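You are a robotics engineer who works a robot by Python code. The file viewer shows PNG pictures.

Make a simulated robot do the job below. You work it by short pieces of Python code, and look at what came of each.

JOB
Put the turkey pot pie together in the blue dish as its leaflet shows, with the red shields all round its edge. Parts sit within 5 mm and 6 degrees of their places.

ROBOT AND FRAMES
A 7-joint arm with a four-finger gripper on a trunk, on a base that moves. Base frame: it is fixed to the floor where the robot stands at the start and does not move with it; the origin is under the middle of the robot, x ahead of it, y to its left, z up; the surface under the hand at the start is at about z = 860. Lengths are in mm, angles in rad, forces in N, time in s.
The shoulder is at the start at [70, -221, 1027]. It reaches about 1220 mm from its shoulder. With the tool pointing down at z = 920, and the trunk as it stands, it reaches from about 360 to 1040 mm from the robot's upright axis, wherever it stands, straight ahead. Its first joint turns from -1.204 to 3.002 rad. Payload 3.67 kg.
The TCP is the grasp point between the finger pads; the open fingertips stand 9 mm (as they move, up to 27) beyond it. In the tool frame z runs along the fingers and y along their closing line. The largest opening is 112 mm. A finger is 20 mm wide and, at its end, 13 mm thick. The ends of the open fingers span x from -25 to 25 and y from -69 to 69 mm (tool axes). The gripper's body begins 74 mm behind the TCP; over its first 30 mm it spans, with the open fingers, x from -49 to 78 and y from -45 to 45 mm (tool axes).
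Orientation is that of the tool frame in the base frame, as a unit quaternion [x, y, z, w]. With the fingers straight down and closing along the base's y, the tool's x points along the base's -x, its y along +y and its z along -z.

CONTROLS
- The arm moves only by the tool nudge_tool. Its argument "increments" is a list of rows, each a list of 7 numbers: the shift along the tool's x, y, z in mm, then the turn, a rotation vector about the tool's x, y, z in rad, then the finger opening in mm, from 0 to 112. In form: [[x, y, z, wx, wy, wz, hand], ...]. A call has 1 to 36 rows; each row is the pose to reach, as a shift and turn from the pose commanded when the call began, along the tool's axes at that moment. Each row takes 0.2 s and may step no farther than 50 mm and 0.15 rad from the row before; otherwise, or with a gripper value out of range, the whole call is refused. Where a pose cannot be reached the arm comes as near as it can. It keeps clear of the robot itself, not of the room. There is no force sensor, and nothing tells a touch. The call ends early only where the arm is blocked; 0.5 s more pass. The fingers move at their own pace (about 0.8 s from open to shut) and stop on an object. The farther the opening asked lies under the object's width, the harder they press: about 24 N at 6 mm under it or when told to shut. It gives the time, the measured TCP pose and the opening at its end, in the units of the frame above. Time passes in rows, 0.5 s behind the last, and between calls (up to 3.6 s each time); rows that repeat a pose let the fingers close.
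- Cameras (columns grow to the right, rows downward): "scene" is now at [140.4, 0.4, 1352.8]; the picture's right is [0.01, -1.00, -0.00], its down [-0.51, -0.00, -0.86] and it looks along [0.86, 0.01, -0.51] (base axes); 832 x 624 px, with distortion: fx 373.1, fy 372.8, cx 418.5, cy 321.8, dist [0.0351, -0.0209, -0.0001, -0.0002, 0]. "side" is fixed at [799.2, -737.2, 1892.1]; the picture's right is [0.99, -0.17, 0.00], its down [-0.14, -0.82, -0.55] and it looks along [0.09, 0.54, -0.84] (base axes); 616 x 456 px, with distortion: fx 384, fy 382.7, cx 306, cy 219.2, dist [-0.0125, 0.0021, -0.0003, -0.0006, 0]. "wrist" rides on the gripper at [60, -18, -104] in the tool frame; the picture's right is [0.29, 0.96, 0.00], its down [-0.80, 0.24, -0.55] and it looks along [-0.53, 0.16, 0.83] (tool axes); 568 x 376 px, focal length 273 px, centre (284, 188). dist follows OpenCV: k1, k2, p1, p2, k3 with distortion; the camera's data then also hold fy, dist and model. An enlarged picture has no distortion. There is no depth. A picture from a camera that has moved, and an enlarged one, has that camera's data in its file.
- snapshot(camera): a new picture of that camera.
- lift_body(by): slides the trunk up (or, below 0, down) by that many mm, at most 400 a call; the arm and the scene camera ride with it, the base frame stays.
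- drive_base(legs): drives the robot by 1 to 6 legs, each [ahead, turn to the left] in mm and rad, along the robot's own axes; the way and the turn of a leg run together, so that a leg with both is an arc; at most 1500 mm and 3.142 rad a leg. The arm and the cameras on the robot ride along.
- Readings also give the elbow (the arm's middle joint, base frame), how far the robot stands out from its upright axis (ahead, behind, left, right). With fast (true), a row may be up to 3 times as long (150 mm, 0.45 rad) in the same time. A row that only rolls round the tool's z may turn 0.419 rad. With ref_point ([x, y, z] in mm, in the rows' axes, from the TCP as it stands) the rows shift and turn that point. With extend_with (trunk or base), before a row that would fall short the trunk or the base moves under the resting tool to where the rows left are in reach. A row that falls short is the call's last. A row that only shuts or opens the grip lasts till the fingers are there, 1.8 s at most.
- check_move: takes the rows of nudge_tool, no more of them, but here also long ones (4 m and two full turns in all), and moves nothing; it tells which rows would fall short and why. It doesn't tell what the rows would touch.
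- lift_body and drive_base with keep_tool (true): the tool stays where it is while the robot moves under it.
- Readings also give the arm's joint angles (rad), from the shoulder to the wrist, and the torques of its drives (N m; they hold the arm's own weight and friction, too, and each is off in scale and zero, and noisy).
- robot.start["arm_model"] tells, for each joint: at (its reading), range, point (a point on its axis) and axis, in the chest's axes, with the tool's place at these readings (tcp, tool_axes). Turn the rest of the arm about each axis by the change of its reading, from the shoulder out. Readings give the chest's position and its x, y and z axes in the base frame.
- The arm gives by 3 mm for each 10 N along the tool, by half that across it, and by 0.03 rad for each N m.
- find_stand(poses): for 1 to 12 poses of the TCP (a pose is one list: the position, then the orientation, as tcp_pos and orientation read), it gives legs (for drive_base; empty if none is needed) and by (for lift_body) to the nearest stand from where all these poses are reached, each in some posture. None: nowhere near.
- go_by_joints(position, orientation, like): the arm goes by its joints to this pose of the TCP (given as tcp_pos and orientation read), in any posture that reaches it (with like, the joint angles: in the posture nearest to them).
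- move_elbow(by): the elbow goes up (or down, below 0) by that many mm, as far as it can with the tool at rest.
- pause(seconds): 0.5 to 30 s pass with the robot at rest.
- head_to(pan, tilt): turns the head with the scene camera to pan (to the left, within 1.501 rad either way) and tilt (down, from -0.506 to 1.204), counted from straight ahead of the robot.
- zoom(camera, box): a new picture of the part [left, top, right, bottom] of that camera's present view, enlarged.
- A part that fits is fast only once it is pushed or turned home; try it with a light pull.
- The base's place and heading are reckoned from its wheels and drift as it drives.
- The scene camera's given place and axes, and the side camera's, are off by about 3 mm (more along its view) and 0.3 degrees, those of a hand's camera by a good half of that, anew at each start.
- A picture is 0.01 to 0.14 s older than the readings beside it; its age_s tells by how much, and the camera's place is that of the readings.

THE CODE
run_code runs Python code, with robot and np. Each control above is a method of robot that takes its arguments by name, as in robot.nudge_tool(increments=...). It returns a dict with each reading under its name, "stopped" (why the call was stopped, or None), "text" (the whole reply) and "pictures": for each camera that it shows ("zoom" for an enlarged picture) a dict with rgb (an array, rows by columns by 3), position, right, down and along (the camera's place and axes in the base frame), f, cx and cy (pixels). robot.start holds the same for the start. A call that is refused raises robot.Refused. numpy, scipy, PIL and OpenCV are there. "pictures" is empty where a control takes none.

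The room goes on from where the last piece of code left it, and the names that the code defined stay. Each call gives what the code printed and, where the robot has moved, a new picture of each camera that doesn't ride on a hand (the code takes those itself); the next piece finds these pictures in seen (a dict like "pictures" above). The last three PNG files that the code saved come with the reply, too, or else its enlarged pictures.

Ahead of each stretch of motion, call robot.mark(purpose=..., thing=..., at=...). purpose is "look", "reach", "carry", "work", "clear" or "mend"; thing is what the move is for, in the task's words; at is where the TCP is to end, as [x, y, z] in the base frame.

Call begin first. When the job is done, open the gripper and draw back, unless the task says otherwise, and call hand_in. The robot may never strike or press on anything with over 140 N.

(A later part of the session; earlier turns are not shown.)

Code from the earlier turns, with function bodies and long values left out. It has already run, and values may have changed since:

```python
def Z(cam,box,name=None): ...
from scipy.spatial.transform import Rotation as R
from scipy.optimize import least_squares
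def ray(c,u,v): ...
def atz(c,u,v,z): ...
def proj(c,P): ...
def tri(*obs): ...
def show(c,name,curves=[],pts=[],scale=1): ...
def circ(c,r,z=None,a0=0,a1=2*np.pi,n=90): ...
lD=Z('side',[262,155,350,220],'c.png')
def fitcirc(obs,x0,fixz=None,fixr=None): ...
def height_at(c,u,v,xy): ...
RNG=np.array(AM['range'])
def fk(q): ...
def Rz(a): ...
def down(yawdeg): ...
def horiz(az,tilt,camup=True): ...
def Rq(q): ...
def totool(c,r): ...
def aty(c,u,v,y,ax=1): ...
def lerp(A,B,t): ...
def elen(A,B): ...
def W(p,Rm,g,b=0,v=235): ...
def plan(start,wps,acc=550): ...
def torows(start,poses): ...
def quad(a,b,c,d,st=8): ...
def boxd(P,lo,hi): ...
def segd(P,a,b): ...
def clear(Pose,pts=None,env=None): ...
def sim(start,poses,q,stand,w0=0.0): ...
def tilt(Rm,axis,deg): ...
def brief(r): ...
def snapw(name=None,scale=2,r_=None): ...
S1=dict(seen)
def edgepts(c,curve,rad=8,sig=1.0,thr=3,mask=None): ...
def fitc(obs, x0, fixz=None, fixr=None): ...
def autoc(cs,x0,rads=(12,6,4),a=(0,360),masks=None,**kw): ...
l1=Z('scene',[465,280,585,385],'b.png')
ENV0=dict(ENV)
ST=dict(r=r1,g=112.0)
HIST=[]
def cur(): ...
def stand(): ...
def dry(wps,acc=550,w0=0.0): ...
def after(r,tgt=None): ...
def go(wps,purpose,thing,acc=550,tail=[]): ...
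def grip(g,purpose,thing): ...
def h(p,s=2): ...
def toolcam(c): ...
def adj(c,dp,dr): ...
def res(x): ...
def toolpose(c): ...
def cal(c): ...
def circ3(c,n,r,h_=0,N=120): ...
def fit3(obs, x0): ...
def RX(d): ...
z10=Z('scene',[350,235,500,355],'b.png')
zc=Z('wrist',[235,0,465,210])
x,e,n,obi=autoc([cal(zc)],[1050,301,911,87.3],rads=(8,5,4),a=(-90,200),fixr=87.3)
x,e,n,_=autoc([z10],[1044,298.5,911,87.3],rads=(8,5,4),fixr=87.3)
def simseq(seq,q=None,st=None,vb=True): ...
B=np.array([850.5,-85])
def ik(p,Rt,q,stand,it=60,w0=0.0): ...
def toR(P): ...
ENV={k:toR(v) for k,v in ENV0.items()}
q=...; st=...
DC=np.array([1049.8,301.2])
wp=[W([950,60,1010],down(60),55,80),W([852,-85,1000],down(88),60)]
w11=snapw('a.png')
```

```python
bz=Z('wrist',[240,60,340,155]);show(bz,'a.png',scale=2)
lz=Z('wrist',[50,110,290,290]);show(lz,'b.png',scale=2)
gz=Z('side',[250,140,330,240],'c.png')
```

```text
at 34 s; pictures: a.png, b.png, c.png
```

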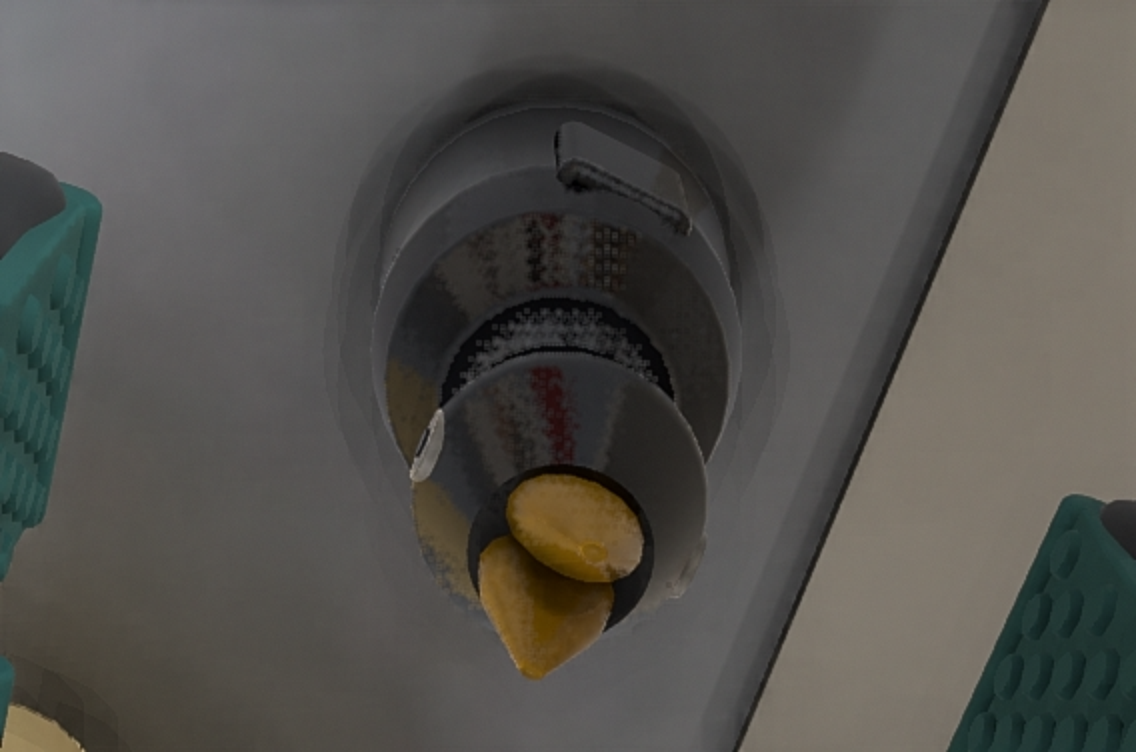

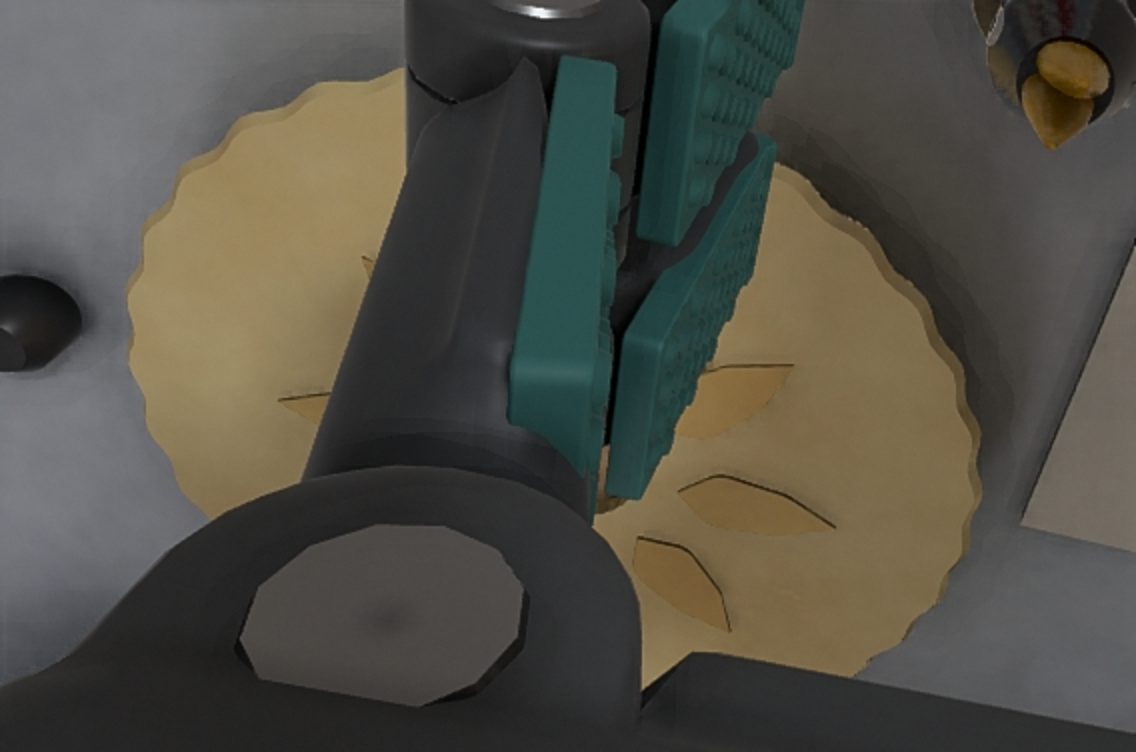

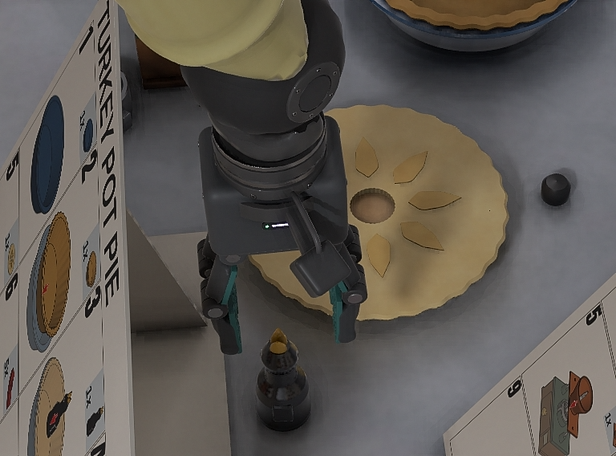

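```python
cb=cal(bz)
base=[h(p) for p in [(384,265),(410,185),(470,127),(555,105),(640,125),(700,180),(728,260)]]
print('base',fitc([(cb,base)],[850,-85,860,18.6],fixz=861))
sh=[h(p) for p in [(386,375),(410,300),(470,240),(555,213),(640,236),(705,300),(727,380),(712,455),(405,460)]]
print('shoulder',fitc([(cb,sh)],[850,-85,895,15],fixz=895))
hd=[h(p) for p in [(445,405),(500,363),(560,351),(630,368),(690,430),(706,500),(690,570),(412,500),(430,565)]]
print('head',fitc([(cb,hd)],[850,-85,927,12],fixz=927))
print('beak',atz(cb,*h((593,553)),951),atz(cb,*h((533,676)),951),'wing',atz(cb,*h((562,170)),888),atz(cb,*h((688,222)),888))
cl=cal(lz)
lid=[h(p) for p in [(130,300),(148,235),(185,180),(240,130),(320,93),(390,80),(790,180),(860,240),(915,305),(955,385),(972,470),(962,555),(915,625),(148,420),(185,500)]]
print('lid',fitc([(cl,lid)],[933,55,895,97.6],fixr=97.6))
tips={'E':((278,400),(364,208),(432,199)),'W':((836,527),(393,465),(158,223)),'SW':((795,365),(512,433),(206,297)),'NW':((731,632),(266,415),(190,144)),'SE':((361,256),(484,252),(405,281))}
for k,(a,b,c) in tips.items():print(k,tri((cl,*h(a)),(l1,*b)),atz(cl,*h(a),895),atz(lD,*c,895))
print('alm BL',atz(cal(w11),*h((325,6)),863),'plate corner',atz(cal(w11),*h((556,470)),863),'strut',atz(cal(w11),*h((622,360)),863))
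```

```text
base (array([846.3 , -82.95, 861.  ,  18.96]), 0.04, 7)
shoulder (array([846.13, -82.43, 895.  ,  16.46]), 0.05, 9)
head (array([846.26, -83.41, 927.  ,  12.49]), 0.07, 9)
beak [845.29 -88.8  951.  ] [846.94 -78.1  951.  ] wing [ 850.74 -100.73  888.  ] [837.83 -99.34 888.  ]
lid (array([930.24,  58.33, 893.4 ,  97.6 ]), 0.27, 15)
E (array([993.16,  53.92, 895.24]), [1.9, 1.9]) [995.55  55.69 895.  ] [991.38  40.92 895.  ]
W (array([863.56,  60.66, 893.22]), [1.6, 1.6]) [864.81  60.29 895.  ] [861.24  48.43 895.  ]
SW (array([880.43,  13.53, 893.19]), [1.8, 1.8]) [881.77  13.57 895.  ] [877.16   1.69 895.  ]
NW (array([884.58, 105.72, 894.1 ]), [1.4, 1.4]) [885.67 106.01 895.  ] [883.06  93.63 895.  ]
SE (array([971.99,   8.54, 894.59]), [2.6, 2.6]) [974.56  10.01 895.  ] [969.64  -4.68 895.  ]
alm BL [ 953.07 -123.65  863.  ] plate corner [814.95  75.91 863.  ] strut [801.37  -8.09 863.  ]
at 34 s; pictures: none, as the robot has not moved
```

```python
wp=[W([846.5,-83,960],down(84),56,20,v=150),W([846.3,-83,897],down(83),52,v=110)]
dry(wp)
go(wp,'reach','pie bird',acc=400,tail=[0,0])
w12=snapw('b.png')
assert 30<ST['r']['finger_gap']<42
wp=[W([852,-80,1000],down(83),0,60,v=170),W([DC[0],DC[1],1000],down(88),0,50),W([DC[0],DC[1],930],down(88),0,v=120)]
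dry(wp)
go(wp,'carry','pie bird',acc=450)
w13=snapw('a.png')
z13=Z('scene',[350,235,500,355],'c.png')
```

```text
[ 2.58  0.67 -0.63  2.26 -1.16 -0.12 -0.69] {'n': 5, 'err': np.float64(0.0), 'clear': (15, 'leaf', 'wrist', 3), 'margin': array([0.07, 1.07, 1.87, 0.22, 1.71, 1.63, 2.12]), 'dq': np.float64(0.1), 'elbow': array([ 773., -107., 1594.])}
every row is in reach
t=36.4 stop=None tcp=[847.7 -83.  896.8] gap=35.7 q=[2.574, 0.656, -0.634, 2.251, -1.009, -0.117, -0.834] elbow=[775.4, -104.7, 1593.4] chestz=1274.9 err=[ 1.4  0.  -0.2] rot=[0.19 0.48 0.19]
[ 2.23  0.38  0.14  1.77 -0.68 -0.56 -0.67] {'n': 15, 'err': np.float64(0.0), 'clear': (19, 'leaf', 'wrist', 0), 'margin': array([0.14, 0.78, 1.9 , 0.22, 1.86, 1.38, 2.11]), 'dq': np.float64(0.11), 'elbow': array([ 852.,  103., 1543.])}
every row is in reach
t=40.5 stop=None tcp=[1048.8  300.1  930.4] gap=35.7 q=[2.239, 0.36, 0.117, 1.775, -0.654, -0.543, -0.686] elbow=[849.3, 111.9, 1547.4] chestz=1274.8 err=[-1.  -1.1  0.4] rot=[-0.25 -0.4   0.06]
at 41 s; pictures: scene, side, b.png, a.png, c.png
```

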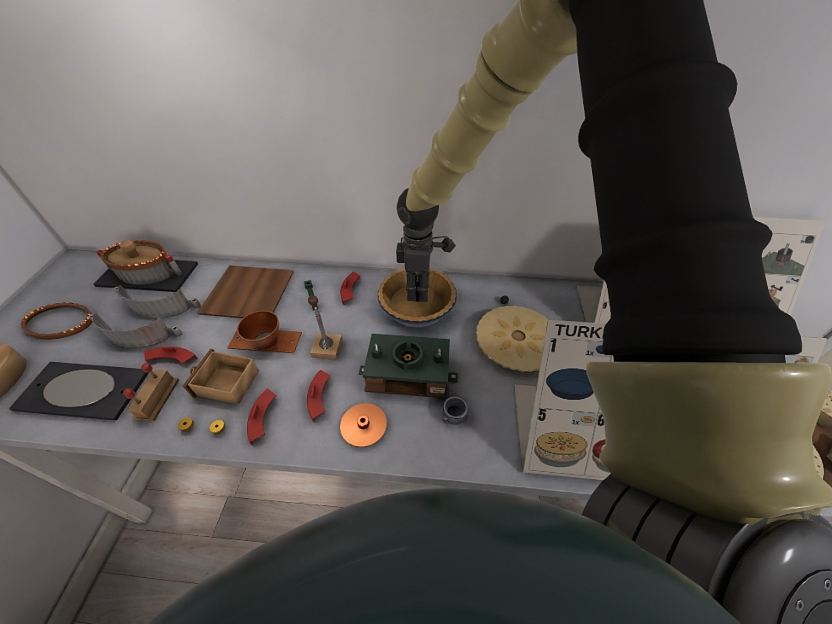

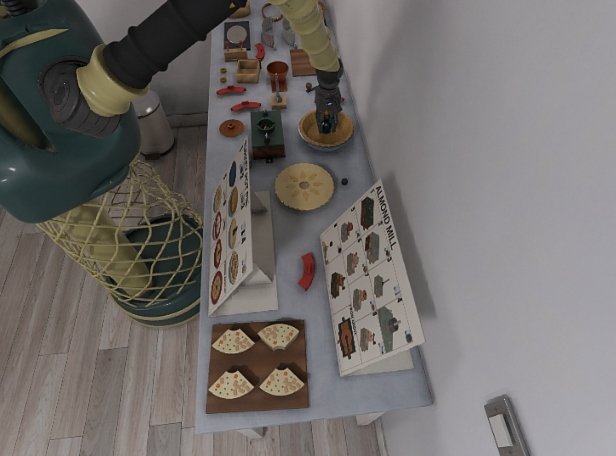

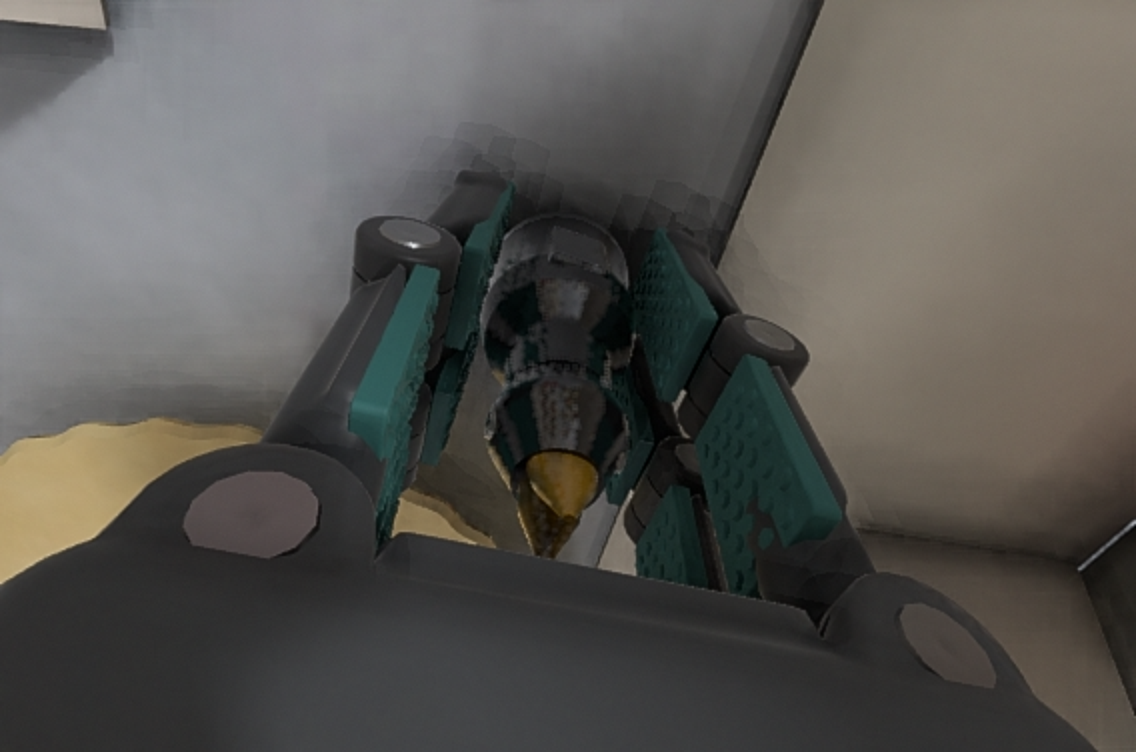

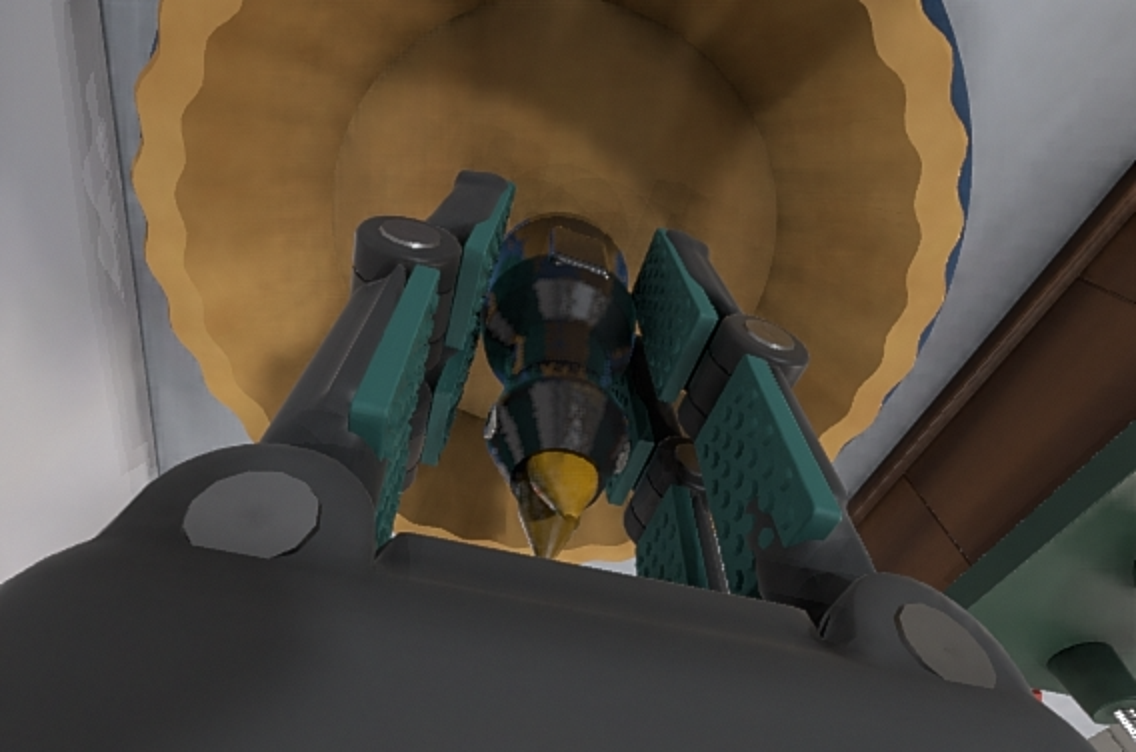

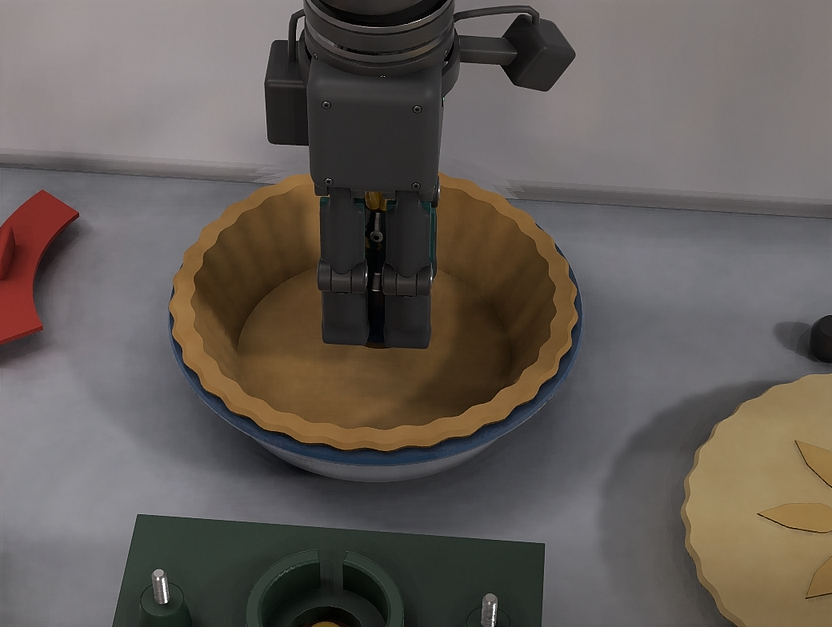

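```python
c=cal(w13)
fl=[h(p) for p in [(335,200),(345,130),(385,65),(450,17),(520,0),(640,15),(710,60),(760,125),(776,200),(768,280),(470,410)]]
print('floor',fitc([(c,fl)],[1050,301,869,69],fixr=69),fitc([(c,fl)],[1050,301,869,69],fixz=869))
mask=lambda u,v:(v<205 and (u<130 or u>410))or(262<v<290 and 200<u<315 and not 255<u<285)
x,e,n,obi2=autoc([c],[1050,301,911.5,87.3],rads=(5,4,3),masks=[mask],fixr=87.3);print('inner',x,e,n)
print('both views',fitc(obi+obi2,[1050,301,911.5,87.3]))
zb=Z('wrist',[220,90,340,290]);show(zb,'a.png',scale=2)
print(toolpose(w13)[0])
x,e,n,ob=autoc([cal(zb)],[1049,300,894.5,18.9],rads=(6,4,3),a=(-150,-45),fixz=894.5);print('bird base',x,e,n)
show(cal(zb),'a.png',[circ(x[:3],x[3]),circ([x[0],x[1],960.5],12.5)],scale=2)
```

```text
floor (array([1050.97,  303.47,  868.41,   69.  ]), 0.5, 11) (array([1051.01,  303.24,  869.  ,   68.74]), 0.49, 11)
inner [1051.32  302.42  911.36   87.3 ] 0.45 45
both views (array([1050.81,  303.79,  909.35,   88.55]), 0.47, 122)
[1049.53  300.61  929.92]
bird base [1050.5   299.45  894.5    18.63] 0.15 115
at 41 s; pictures: a.png
```

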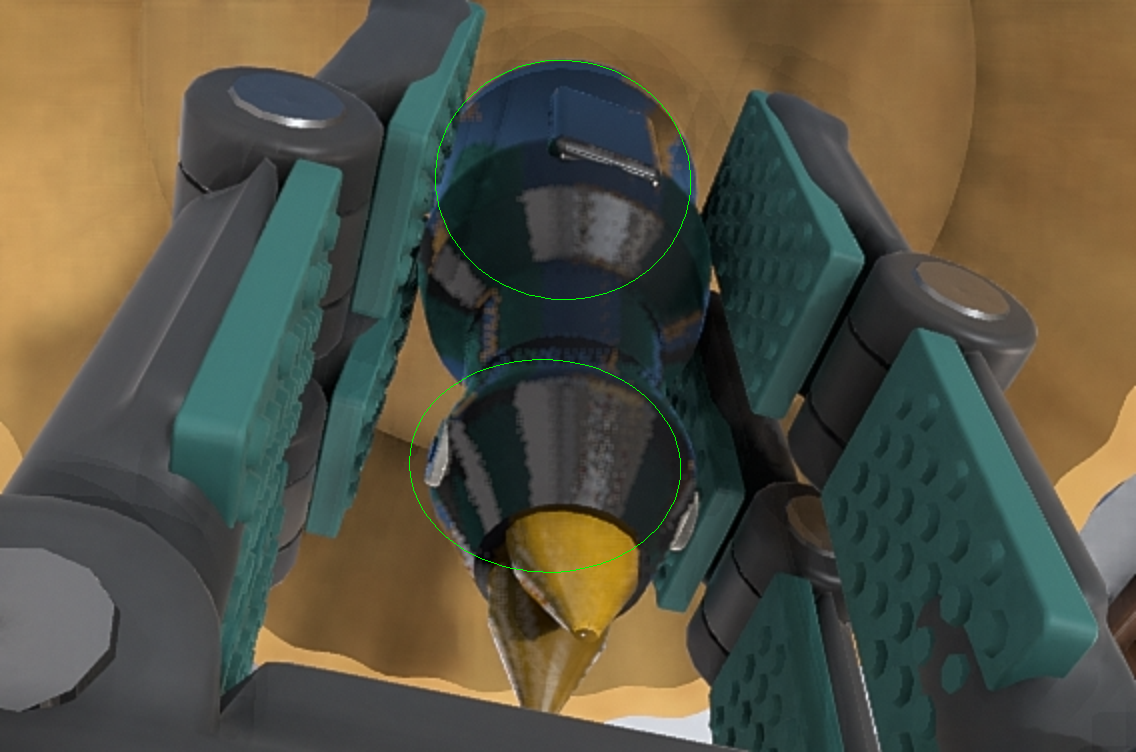

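```python
p=cur()[0]
go([W([p[0]+0.8,p[1]+2.5,905],down(88),0,v=60)],'carry','pie bird',acc=250)
w14=snapw()
grip(58,'clear','pie bird')
w15=snapw('a.png')
c=cal(w15)
x,e,n,obi3=autoc([c],[1051,302.5,911.5,87.3],rads=(5,4,3),masks=[lambda u,v:v<205 and (u<120 or u>440)],fixr=87.3);print('inner',x,e,n)
x,e,n,_=autoc([c],[1051,302.5,869,69],rads=(5,4,3),masks=[lambda u,v:v<75 or (v<140 and u>380)],fixr=69);print('floor',x,e,n)
zb=Z('wrist',[220,90,340,290])
x,e,n,ob=autoc([cal(zb)],[1051,302.5,869,18.9],rads=(8,4,3),a=(-160,-30),fixz=869);print('bird base',x,e,n)
show(cal(zb),'b.png',[circ(x[:3],x[3]),circ([x[0],x[1],935],12.5)],scale=2)
```

```text
t=41.4 stop=None tcp=[1049.6  302.5  908.2] gap=35.7 q=[2.197, 0.358, 0.122, 1.754, -0.654, -0.518, -0.688] elbow=[854.5, 120.1, 1531.4] chestz=1272.6 err=[ 0.  -0.1  3.2] rot=[ 0.16 -0.16  0.22]
t=42.5 stop=None tcp=[1048.4  304.   905.1] gap=57.5 q=[2.194, 0.358, 0.122, 1.756, -0.653, -0.515, -0.684] elbow=[858.5, 119.1, 1531.3] chestz=1272.3
inner [1050.56  303.24  911.63   87.3 ] 0.36 27
floor [1050.42  303.99  869.85   69.  ] 0.16 26
bird base [1050.6   303.19  869.     18.74] 0.07 112
at 42 s; pictures: scene, side, a.png, b.png
```

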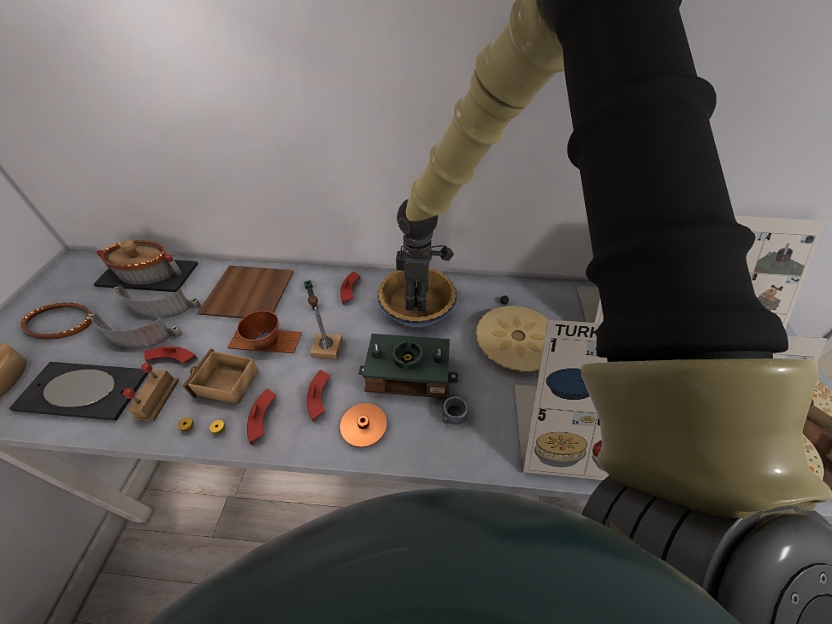

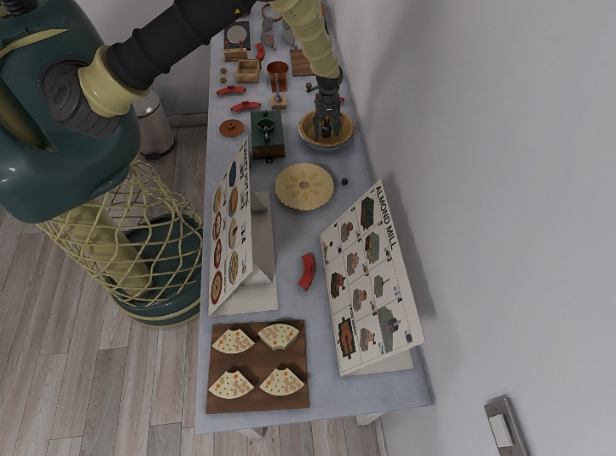

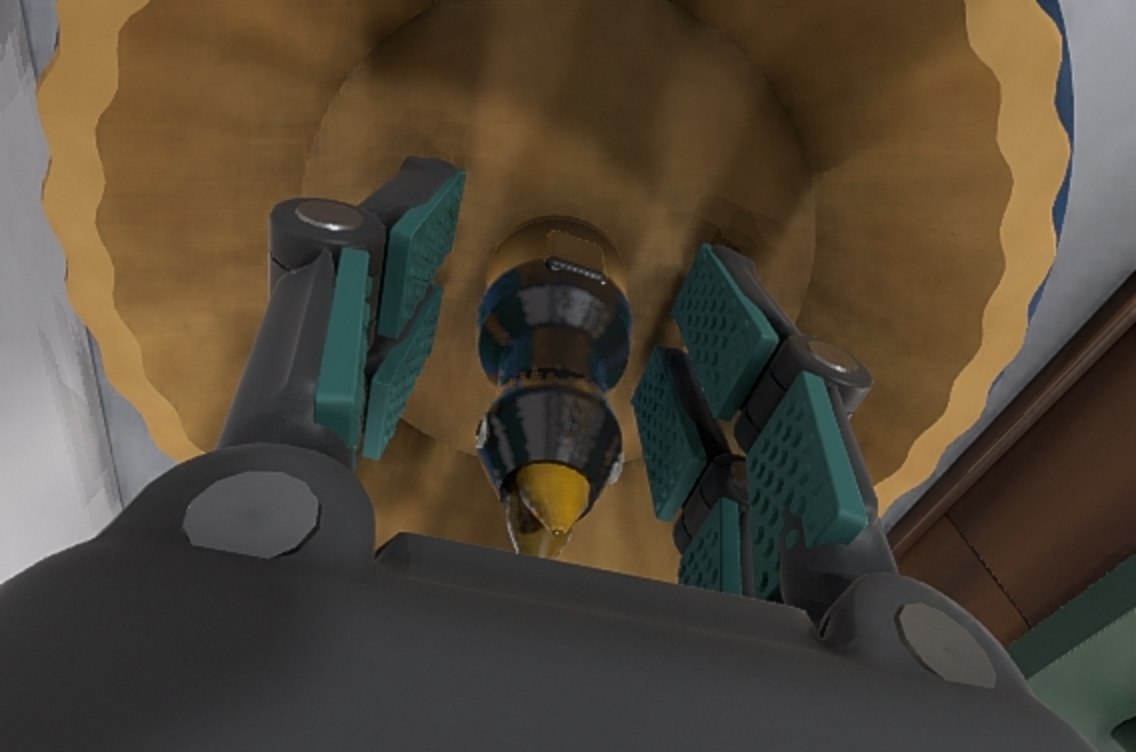

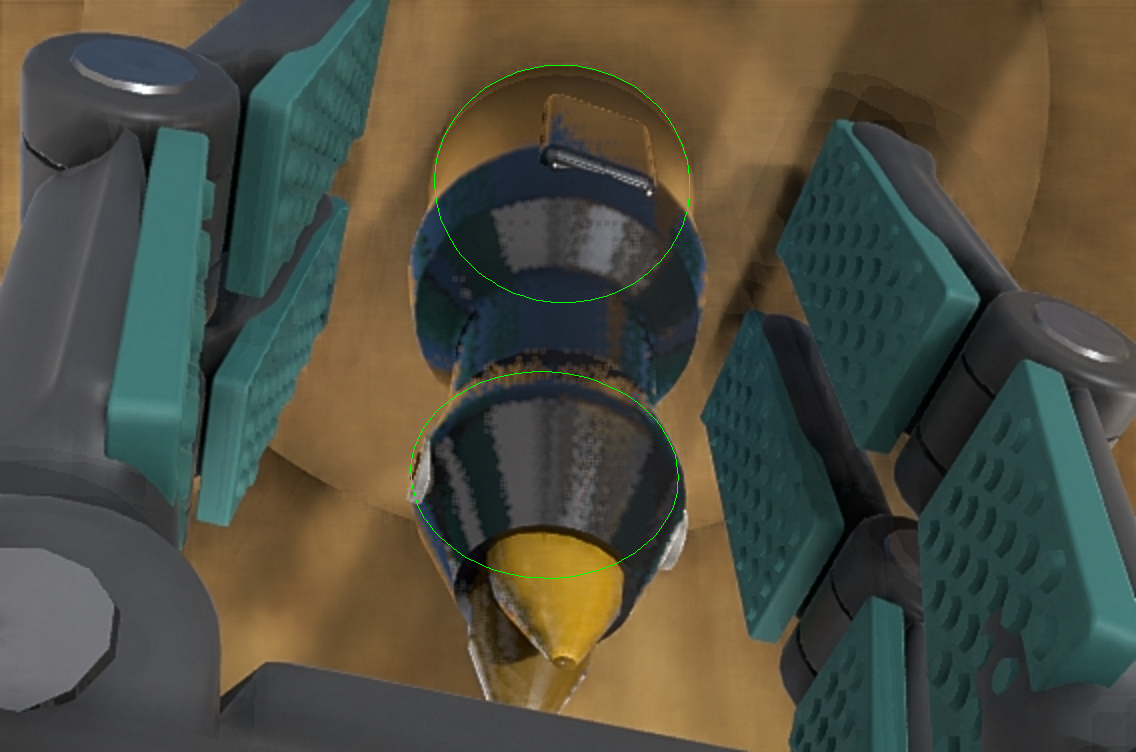

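```python
DC=np.array([1050.5,303.0]);PSI=88.
def u2(a):return np.array([np.cos(np.radians(a)),np.sin(np.radians(a))])
X0=49.;YO=36.6
def fgrip(C,beta,face):
    s=1 if face=='a' else -1;al=beta-45*s
    return np.array(C)+X0*u2(al)+YO*u2(al+90*s),(al-180+180)%360-180
FC={'F3':((777+12,-504+11),-95.5,'a',-47),'F2':((656+12,-490+9),-96.4,'a',-137),'F1':((667+10,-385+9),-96.5,'a',133),'F4':((772+11,-483+11),84,'b',43)}
ENV['bird']=np.r_[np.linspace([*DC,900],[*DC,961],8),circ([*DC,938],12.5,n=12)]
def to_fill(p0,y0,P,y1,g=92,zl=985):
    f=lambda t:down(y0+(y1-y0)*t)
    return [W([p0[0],p0[1],1005],f(0),ST['g'] if False else g,(25,50)),W([918,-20,zl],f(.4),g,130),W([890,-470,zl],f(.8),g,(110,110)),W([*P,zl-10],f(1),g)]
def from_fill(p0,y0,P,y1,zl=985,zend=975):
    f=lambda t:down(y0+(y1-y0)*t)
    return [W([p0[0],p0[1],zl],f(0),0,40),W([890,-470,zl],f(.2),0,110),W([918,-20,zl],f(.6),0,130),W([*P,zl+10],f(1),0,(60,20)),W([*P,zend],f(1),0)]
q=np.array(ST['r']['joint angles']);st=cur();yaw=88
for k,(C,b,face,bt) in FC.items():
    P,y1=fgrip(C,b,face);P2,y2=fgrip(DC+2.5*u2(bt),bt,face);print(k,P,y1,P2,y2)
    q,st,_=simseq([(' to',to_fill(st[0],yaw,P,y1)),(' dn',[W([*P,913],down(y1),90)]),(' back',from_fill(P,y1,P2,y2)),(' put',[W([*P2,937],down(y2),74)])],q,st);yaw=y2
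```

```text
F3 [ 774.47 -552.41] 39.5 [1087.07  250.92] 88
 to [ 2.97  0.89 -1.49  1.63  0.19 -0.62 -1.88] n 24 err 0.0 (0, 'bird', 'fing', 0) mar 0.0 1 dq 0.15 [ 653. -269. 1567.]
 dn [ 2.95  0.98 -1.46  1.61  0.19 -0.55 -1.88] n 4 err 0.0 (111, 'alm', 'fing', 3) mar 0.0 1 dq 0.03 [ 663. -294. 1525.]
 back [ 2.28  0.1  -0.24  1.73  0.23 -0.57 -1.47] n 23 err 0.0 (25, 'bird', 'fing', 22) mar 0.01 1 dq 0.09 [ 800.  224. 1582.]
 put [ 2.22  0.11 -0.23  1.71  0.23 -0.52 -1.48] n 4 err 0.0 (12, 'bird', 'fing', 2) mar 0.5 2 dq 0.02 [ 818.  226. 1557.]
F2 [ 652.54 -540.17] 38.60000000000002 [998.42 266.43] -2
 to [ 2.97  0.84 -1.68  1.82  0.51 -0.56 -2.28] n 24 err 0.0 (12, 'bird', 'fing', 0) mar 0.0 1 dq 0.14 [ 644. -259. 1587.]
 dn [ 2.97  0.94 -1.66  1.79  0.56 -0.49 -2.32] n 4 err 0.0 (129, 'leaf', 'knu', 3) mar 0.0 1 dq 0.04 [ 652. -288. 1545.]
 back [ 2.22 -0.33 -0.53  1.94  1.06 -0.71 -0.51] n 25 err 0.0 (25, 'bird', 'fing', 24) mar 0.0 1 dq 0.13 [ 703.  410. 1548.]
 put [ 2.17 -0.3  -0.5   1.93  1.1  -0.66 -0.54] n 4 err 0.1 (13, 'bird', 'fing', 1) mar 0.08 2 dq 0.02 [ 724.  407. 1528.]
F1 [ 661.44 -435.15] 38.5 [1013.93  355.08] -92
 to [ 2.93  0.74 -1.57  2.05  0.55 -0.41 -2.27] n 23 err 0.0 (13, 'bird', 'fing', 0) mar 0.04 1 dq 0.13 [ 649. -215. 1625.]
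 dn [ 2.96  0.85 -1.55  2.02  0.57 -0.31 -2.29] n 4 err 0.0 (26, 'leaf', 'knu', 3) mar 0.01 1 dq 0.04 [ 650. -258. 1582.]
 back [ 2.2  -0.4  -0.47  1.82  0.99 -0.75  1.27] n 26 err 0.0 (24, 'bird', 'fing', 25) mar 0.0 2 dq 0.25 [ 680.  440. 1533.]
 put [ 2.15 -0.38 -0.45  1.81  1.02 -0.7   1.25] n 4 err 0.0 (12, 'bird', 'fing', 2) mar 0.0 2 dq 0.02 [ 699.  440. 1513.]
F4 [ 780.61 -410.89] -51 [1090.62  352.4 ] -92
 to [ 2.79  0.73 -1.32  1.95  0.43 -0.46 -0.39] n 23 err 0.0 (0, 'leaf', 'cam', 21) mar 0.0 2 dq 0.11 [ 698. -183. 1613.]
 dn [ 2.77  0.83 -1.28  1.92  0.43 -0.37 -0.4 ] n 4 err 0.0 (0, 'leaf', 'cam', 0) mar 0.18 1 dq 0.04 [ 709. -219. 1570.]
 back [ 2.11 -0.34 -0.56  1.63  0.94 -0.85  1.32] n 24 err 0.0 (0, 'leaf', 'cam', 0) mar 0.06 2 dq 0.12 [ 724.  428. 1499.]
 put [ 2.06 -0.33 -0.55  1.61  0.96 -0.8   1.31] n 4 err 0.0 (12, 'bird', 'fing', 2) mar 0.06 2 dq 0.02 [ 738.  428. 1477.]
at 42 s; pictures: none, as the robot has not moved
```

```python
def trial(order):
    q=np.array(ST['r']['joint angles']);st=cur();yaw=88
    for k,face,flip,bt,dy in order:
        C,b=FC[k][:2]
        P,y1=fgrip(C,b,face);y1+=flip;P2,_=fgrip(DC+2.5*u2(bt),bt,face);y2=y1+((bt-b-dy+180)%360-180+dy);print(k,P,y1,P2,y2)
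        q,st,_=simseq([(' to',to_fill(st[0],yaw,P,y1)),(' dn',[W([*P,913],down(y1),90)]),(' back',from_fill(P,y1,P2,y2)),(' put',[W([*P2,937],down(y2),74)])],q,st);yaw=y2
    return q,st
bird_env=ENV.pop('bird')
qF,stF=trial([('F3','b',-180,43,90),('F2','a',0,-47,0),('F1','a',0,-137,0),('F4','a',0,133,0)])
```

```text
F3 [ 791.93 -554.09] -50.5 [1090.62  352.4 ] 88.0
 to [ 2.97  0.9  -1.46  1.6   0.15 -0.63 -0.25] n 24 err 0.0 (38, 'leaf', 'cam', 16) mar 0.0 1 dq 0.09 [ 655. -272. 1562.]
 dn [ 2.95  0.99 -1.44  1.58  0.15 -0.57 -0.25] n 4 err 0.0 (83, 'alm', 'fing', 3) mar 0.0 1 dq 0.03 [ 665. -296. 1520.]
 back [ 2.24  0.26  0.11  1.63 -0.42 -0.66 -0.84] n 26 err 0.0 (36, 'wall', 'wrist', 25) mar 0.0 1 dq 0.09 [ 835.  160. 1557.]
 put [ 2.18  0.26  0.11  1.61 -0.43 -0.61 -0.84] n 4 err 0.0 (31, 'wall', 'knu', 3) mar 0.66 2 dq 0.02 [ 849.  170. 1533.]
F2 [ 652.54 -540.17] 38.60000000000002 [1087.07  250.92] 88.00000000000003
 to [ 2.97  0.84 -1.68  1.82  0.51 -0.56 -2.28] n 26 err 0.0 (25, 'wall', 'knu', 1) mar 0.0 1 dq 0.14 [ 644. -259. 1587.]
 dn [ 2.97  0.94 -1.66  1.79  0.56 -0.49 -2.32] n 4 err 0.0 (129, 'leaf', 'knu', 3) mar 0.0 1 dq 0.04 [ 652. -288. 1545.]
 back [ 2.24 -0.04 -0.37  1.73  0.55 -0.62 -1.72] n 25 err 0.0 (36, 'wall', 'wrist', 24) mar 0.0 1 dq 0.09 [ 783.  288. 1568.]
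 put [ 2.18 -0.02 -0.35  1.71  0.56 -0.58 -1.73] n 4 err 0.0 (31, 'wall', 'knu', 3) mar 0.37 2 dq 0.02 [ 801.  287. 1544.]
F1 [ 661.44 -435.15] 38.5 [998.42 266.43] -2.0
 to [ 2.94  0.74 -1.57  2.05  0.54 -0.4  -2.26] n 24 err 0.0 (25, 'wall', 'knu', 1) mar 0.03 1 dq 0.08 [ 646. -217. 1625.]
 dn [ 2.97  0.85 -1.55  2.02  0.56 -0.31 -2.28] n 4 err 0.0 (26, 'leaf', 'knu', 3) mar 0.0 1 dq 0.04 [ 648. -259. 1582.]
 back [ 2.22 -0.33 -0.53  1.94  1.07 -0.72 -0.52] n 24 err 0.0 (28, 'leaf', 'body', 0) mar 0.01 1 dq 0.13 [ 702.  411. 1547.]
 put [ 2.17 -0.31 -0.51  1.93  1.1  -0.66 -0.55] n 4 err 0.1 (81, 'mill', 'fing', 2) mar 0.07 2 dq 0.02 [ 723.  408. 1527.]
F4 [ 798.05 -412.72] -141 [1013.93  355.08] -92
 to [ 2.06  0.57 -1.32  1.91  1.3  -0.96  0.6 ] n 23 err 0.1 (29, 'leaf', 'knu', 22) mar 0.06 2 dq 0.1 [ 880.  -20. 1463.]
 dn [ 2.02  0.64 -1.22  1.89  1.36 -0.88  0.56] n 4 err 0.0 (12, 'leaf', 'fore', 3) mar 0.6 4 dq 0.04 [ 884.  -46. 1434.]
 back [ 2.2  -0.4  -0.47  1.82  0.99 -0.75  1.27] n 24 err 0.0 (16, 'leaf', 'fore', 0) mar 0.0 2 dq 0.11 [ 681.  440. 1533.]
 put [ 2.15 -0.38 -0.45  1.81  1.02 -0.7   1.25] n 4 err 0.0 (62, 'mill', 'knu', 3) mar 0.0 2 dq 0.02 [ 699.  439. 1513.]
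at 42 s; pictures: none, as the robot has not moved
```

```python
ENV['bird']=bird_env
P,y1=fgrip(*FC['F3'][:2],'b');y1-=180
p0=cur()[0]
wp=to_fill(p0,88,P,y1);wp[0]=W([p0[0],p0[1],1015],down(88),62,(25,50))
dry(wp)
go(wp,'reach','filling 1')
w16=snapw('a.png')
z16=Z('scene',[350,235,500,355],'b.png')
```

```text
[ 2.97  0.9  -1.46  1.6   0.15 -0.63 -0.25] {'n': 24, 'err': np.float64(0.0), 'clear': (0, 'bird', 'fing', 0), 'margin': array([0.  , 0.76, 1.1 , 0.35, 2.21, 1.36, 2.3 ]), 'dq': np.float64(0.1), 'elbow': array([ 655., -272., 1562.])}
every row is in reach
t=48.3 stop=None tcp=[ 794.1 -552.2  980.3] gap=91.7 q=[2.731, 0.796, -1.45, 1.712, 0.552, -0.642, -0.565] elbow=[709.7, -202.9, 1581.6] chestz=1276.9 err=[2.17 1.89 5.3 ] rot=[-0.15 -0.05  0.19]
at 48 s; pictures: scene, side, a.png, b.png
```

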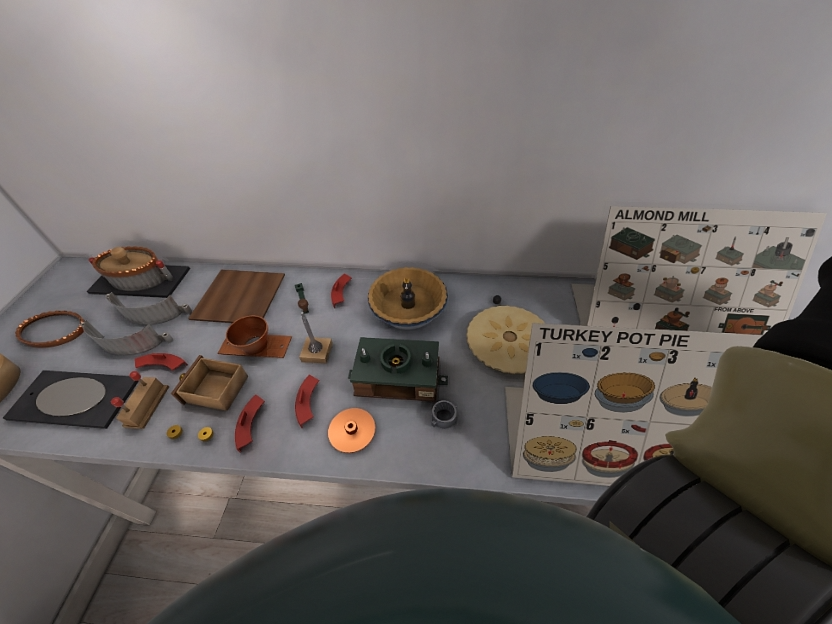

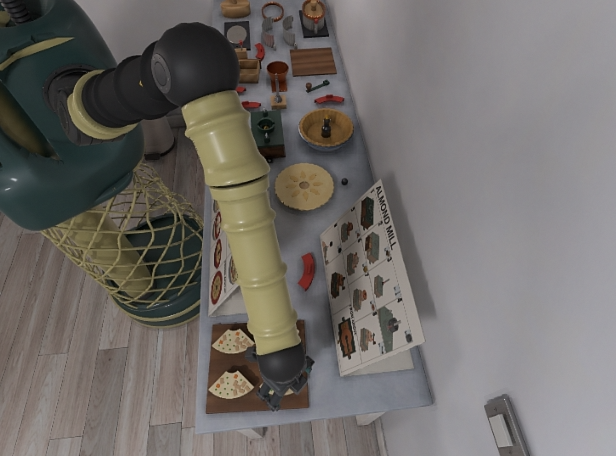

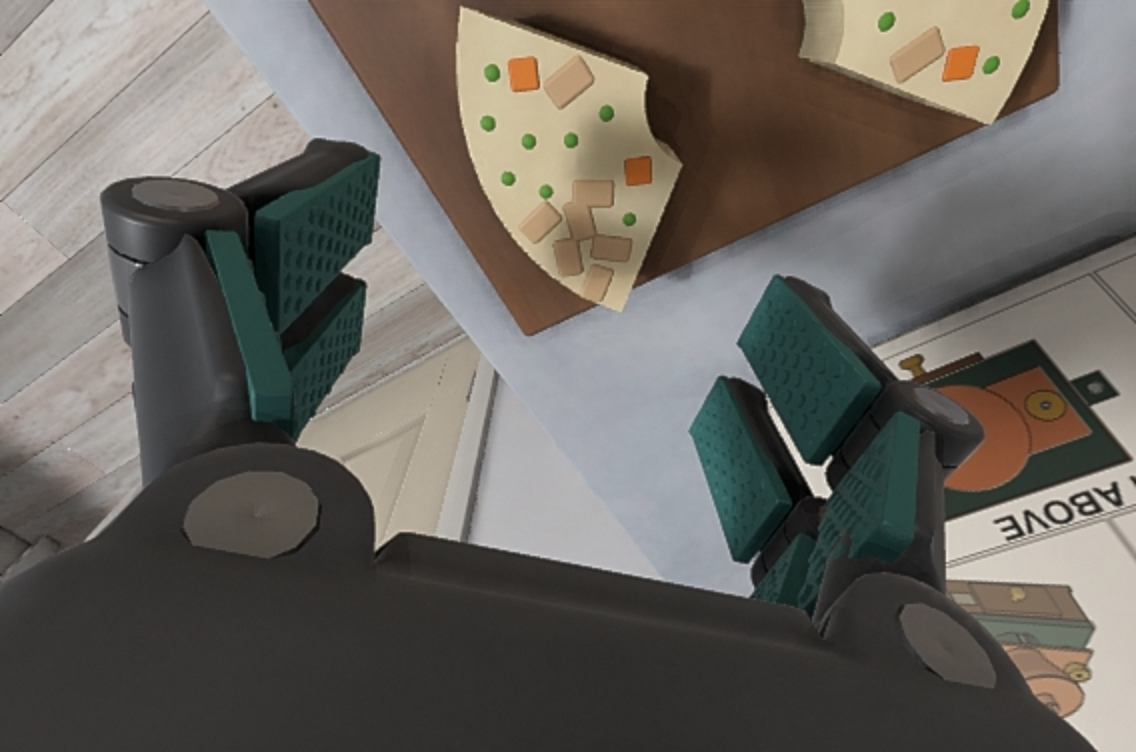

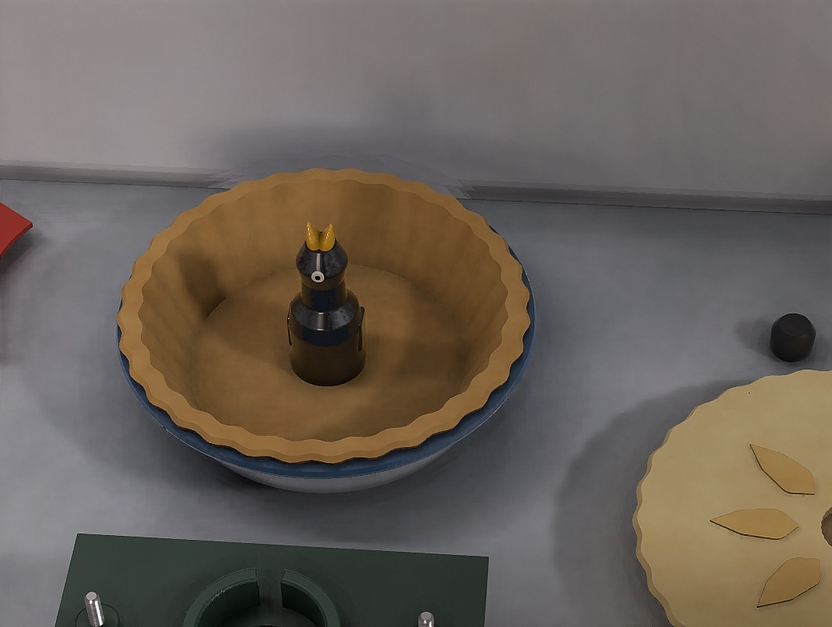

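```python
for r in HIST[-4:]:print(r['robot x, y, heading'],r['chest position'],r['chest axes'],r['head pan, tilt'],r['joint torques'])
print(ST['r']['text'])
np.set_printoptions(precision=3);print(seen['scene']['position'],seen['scene']['along'],S1['scene']['position'],S1['scene']['along']);np.set_printoptions(precision=2)
x,e,n,_=autoc([z16],[1044,298.5,911.5,87.3],rads=(14,8,5,4),fixr=87.3,fixz=911.5);print('scene inner now',x,e,n)
x,e,n,_=autoc([z10],[1044,298.5,911.5,87.3],rads=(8,5,4),fixr=87.3,fixz=911.5);print('scene inner before',x,e,n)
fz=Z('wrist',[205,0,365,165]);show(fz,'a.png',scale=2)
```

```text
[238.3, 243.7, 0.487] [240.5, 243.3, 1274.8] [[0.8841, 0.4673, -0.0003], [-0.4673, 0.8841, 0.0004], [0.0005, -0.0003, 1.0]] [-0.45, 0.848] [54.13, -6.16, 4.11, -9.9, 0.04, -0.03, 0.04]
[238.3, 243.7, 0.485] [239.9, 244.9, 1272.6] [[0.8842, 0.4671, 0.0003], [-0.4671, 0.8842, 0.0002], [-0.0002, -0.0004, 1.0]] [-0.45, 0.848] [48.85, -5.47, 3.74, -6.96, 0.15, -0.07, 0.01]
[238.3, 243.7, 0.487] [240.4, 245.0, 1272.3] [[0.8841, 0.4674, 0.0], [-0.4674, 0.8841, 0.0004], [0.0002, -0.0003, 1.0]] [-0.45, 0.848] [54.9, -5.98, 3.62, -9.03, 0.05, 0.01, 0.04]
[238.3, 243.6, 0.487] [258.0, 211.9, 1276.9] [[0.8841, 0.4672, -0.0003], [-0.467, 0.8838, 0.0287], [0.0137, -0.0252, 0.9996]] [-0.45, 0.848] [11.33, -35.02, -4.94, -11.38, 0.03, -0.08, 0.04]
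clock: 48.3
tcp_pos: [794.1, -552.2, 980.3]
orientation: [0.425, 0.905, -0.001, 0.001]
finger_gap: 91.7
joint angles: [2.731, 0.796, -1.45, 1.712, 0.552, -0.642, -0.565]
joint torques: [11.33, -35.02, -4.94, -11.38, 0.03, -0.08, 0.04]
elbow: [709.7, -202.9, 1581.6]
joints allow a turn about the tool's z of: [3.84, -2.618]
trunk travel left (down, up): [-722.0, 118.0]
robot x, y, heading: [238.3, 243.6, 0.487]
stands out: [288.0, 280.0, 301.0, 1031.0]
chest position: [258.0, 211.9, 1276.9]
chest axes: [[0.8841, 0.4672, -0.0003], [-0.467, 0.8838, 0.0287], [0.0137, -0.0252, 0.9996]]
head pan, tilt: [-0.45, 0.848]
[ 383.8  231.2 1574.5] [ 0.65   0.043 -0.759] [ 362.8  270.4 1573.1] [ 0.66   0.024 -0.751]
scene inner now [1047.24  300.65  911.5    87.3 ] 0.54 114
scene inner before [1047.72  299.6   911.5    87.3 ] 0.52 107
at 48 s; pictures: a.png
```

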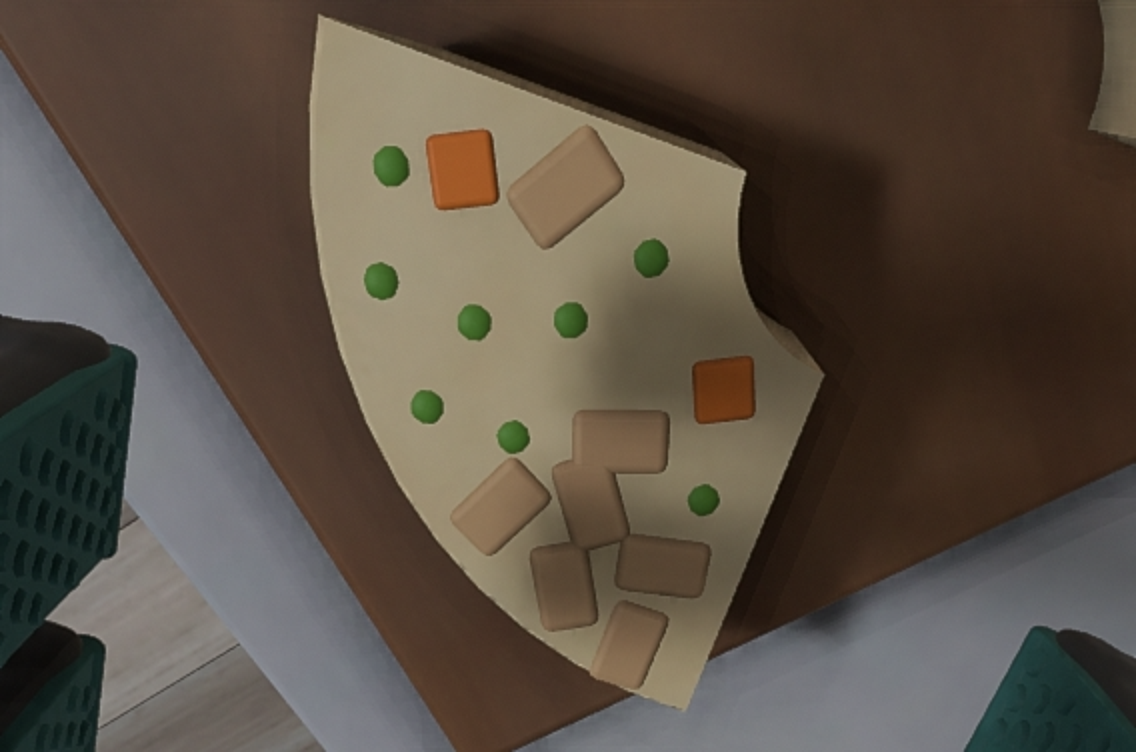

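```python
def stand():
    r=ST['r'];return (np.array(r['chest position'],float),R.from_matrix(np.array(r['chest axes']).T).as_matrix())
_ik0=ik
def ik(p,Rt,q,stand,it=60,w0=0.0):
    c,C=stand
    q,e,pts=_ik0(C.T@(np.array(p,float)-c),C.T@Rt,q,(0,0,0,0),it,w0)
    return q,e,pts@C.T+c
c=cal(fz);zt=897
cor=[atz(c,*h(p),zt) for p in [(319,15),(745,172),(824,375),(685,711)]]
print(np.array(cor));oa,ia,ib,ob=cor
print('chord',np.linalg.norm(oa-ob),np.linalg.norm(ia-ib),np.linalg.norm(oa-ia),np.linalg.norm(ob-ib))
x,e,n,_=autoc([c],[*FC['F3'][0],zt,77.2],rads=(14,8,4,3),a=(-137,-60),fixz=zt);print('arc',x,e,n)
for p in cor:d=p[:2]-x[:2];print(np.linalg.norm(d),np.degrees(np.arctan2(d[1],d[0])))
for a,b in((ia,oa),(ib,ob)):d=b-a;print('dir',np.degrees(np.arctan2(d[1],d[0])),'off',np.cross(d/np.linalg.norm(d),np.r_[x[:2],zt]-a)[2])
print('notch',atz(c,*h((745,275)),zt),np.linalg.norm(atz(c,*h((745,275)),zt)[:2]-x[:2]))
print('F4 bottom/top', atz(cal(w16),*h((799,56)),868),atz(cal(w16),*h((838,66)),zt),atz(cal(w16),*h((990,124)),zt))
```

```text
[[ 726.95 -543.59  897.  ]
 [ 771.26 -507.28  897.  ]
 [ 800.09 -510.08  897.  ]
 [ 835.94 -553.89  897.  ]]
chord 109.47439751751655 28.974871318178767 57.28193934859516 56.60362056487023
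arc [ 786.85 -492.78  897.     78.59] 0.06 120
78.54163295476357 -139.6939626626733
21.290107497226224 -137.07864987013656
21.78901582534616 -52.55152935793651
78.38450915444005 -51.221713845268816
dir -140.66571093683035 off -1.3320184829458377
dir -50.70985338523685 off 0.7002504821295741
notch [ 782.28 -513.27  897.  ] 20.9956607553134
F4 bottom/top [ 798.2  -459.67  868.  ] [ 799.97 -458.56  897.  ] [ 841.65 -423.75  897.  ]
at 48 s; pictures: none, as the robot has not moved
```

```python
YO=37.9
def fcurves(C,beta,z,n=None):
    C=np.array(C[:2],float);out=[]
    for s in(1,-1):
        al=beta-45*s;t=np.linspace(24,75,30)[:,None];out.append(np.c_[C+t*u2(al)+1.0*u2(al+90*s),np.full(30,z)])
    out.append(circ([*C,z],78.5,a0=np.radians(beta-42),a1=np.radians(beta+42),n=50))
    out.append(circ([*C,z],21.3,a0=np.radians(beta-38),a1=np.radians(beta+38),n=14))
    return out
def fcorners(C,beta,z):
    C=np.array(C[:2],float);return np.array([np.r_[C+t*u2(beta-45*s)+u2(beta+45*s),z] for s,t in((1,78.5),(1,21.3),(-1,21.3),(-1,78.5))])
def fitfill(c,px,x0,z=None):
    # px: oa, ia, ib, ob pixels (None if hidden)
    def res(x):
        q=proj(c,fcorners(x[:2],x[2],x[3] if z is None else z));return np.concatenate([q[i]-p for i,p in enumerate(px) if p is not None])
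    s=least_squares(res,np.array(x0,float)[:4 if z is None else 3]);return s.x,np.abs(s.fun).max().round(1)
x,e=fitfill(c,[h(p) for p in [(319,15),(745,172),(824,375),(685,711)]],[787,-493,-95,897]);print(x,e)
P,y1=fgrip(x[:2],x[2],'b');y1-=180;print(P,y1)
go([W([*P,935],down(y1),92,15,v=130),W([*P,910],down(y1),90,v=80)],'reach','filling 1',acc=400,tail=[0,0])
w17=snapw('a.png')
go([W([*P,935],down(y1),0,v=80)],'carry','filling 1',acc=300)
w18=snapw('b.png')
z18=Z('side',[235,340,335,420],'c.png')
```

```text
[ 787.06 -492.91  -95.57  897.  ] 1.0
[ 788.91 -554.83] -50.569979746869365
t=51.1 stop=None tcp=[ 791.9 -564.4  902.7] gap=0.0 q=[2.702, 0.909, -1.398, 1.676, 0.571, -0.564, -0.576] elbow=[720.6, -239.1, 1534.9] chestz=1278.3 err=[ 2.99 -9.57 -7.3 ] rot=[ 0.2   0.41 -0.36]
t=52.2 stop=None tcp=[ 784.9 -546.   944. ] gap=0.0 q=[2.731, 0.836, -1.428, 1.737, 0.572, -0.576, -0.592] elbow=[713.9, -218.6, 1566.5] chestz=1278.7 err=[-4.01  8.83  9.  ] rot=[-0.2  -0.16  0.16]
at 52 s; pictures: scene, side, a.png, b.png, c.png
```

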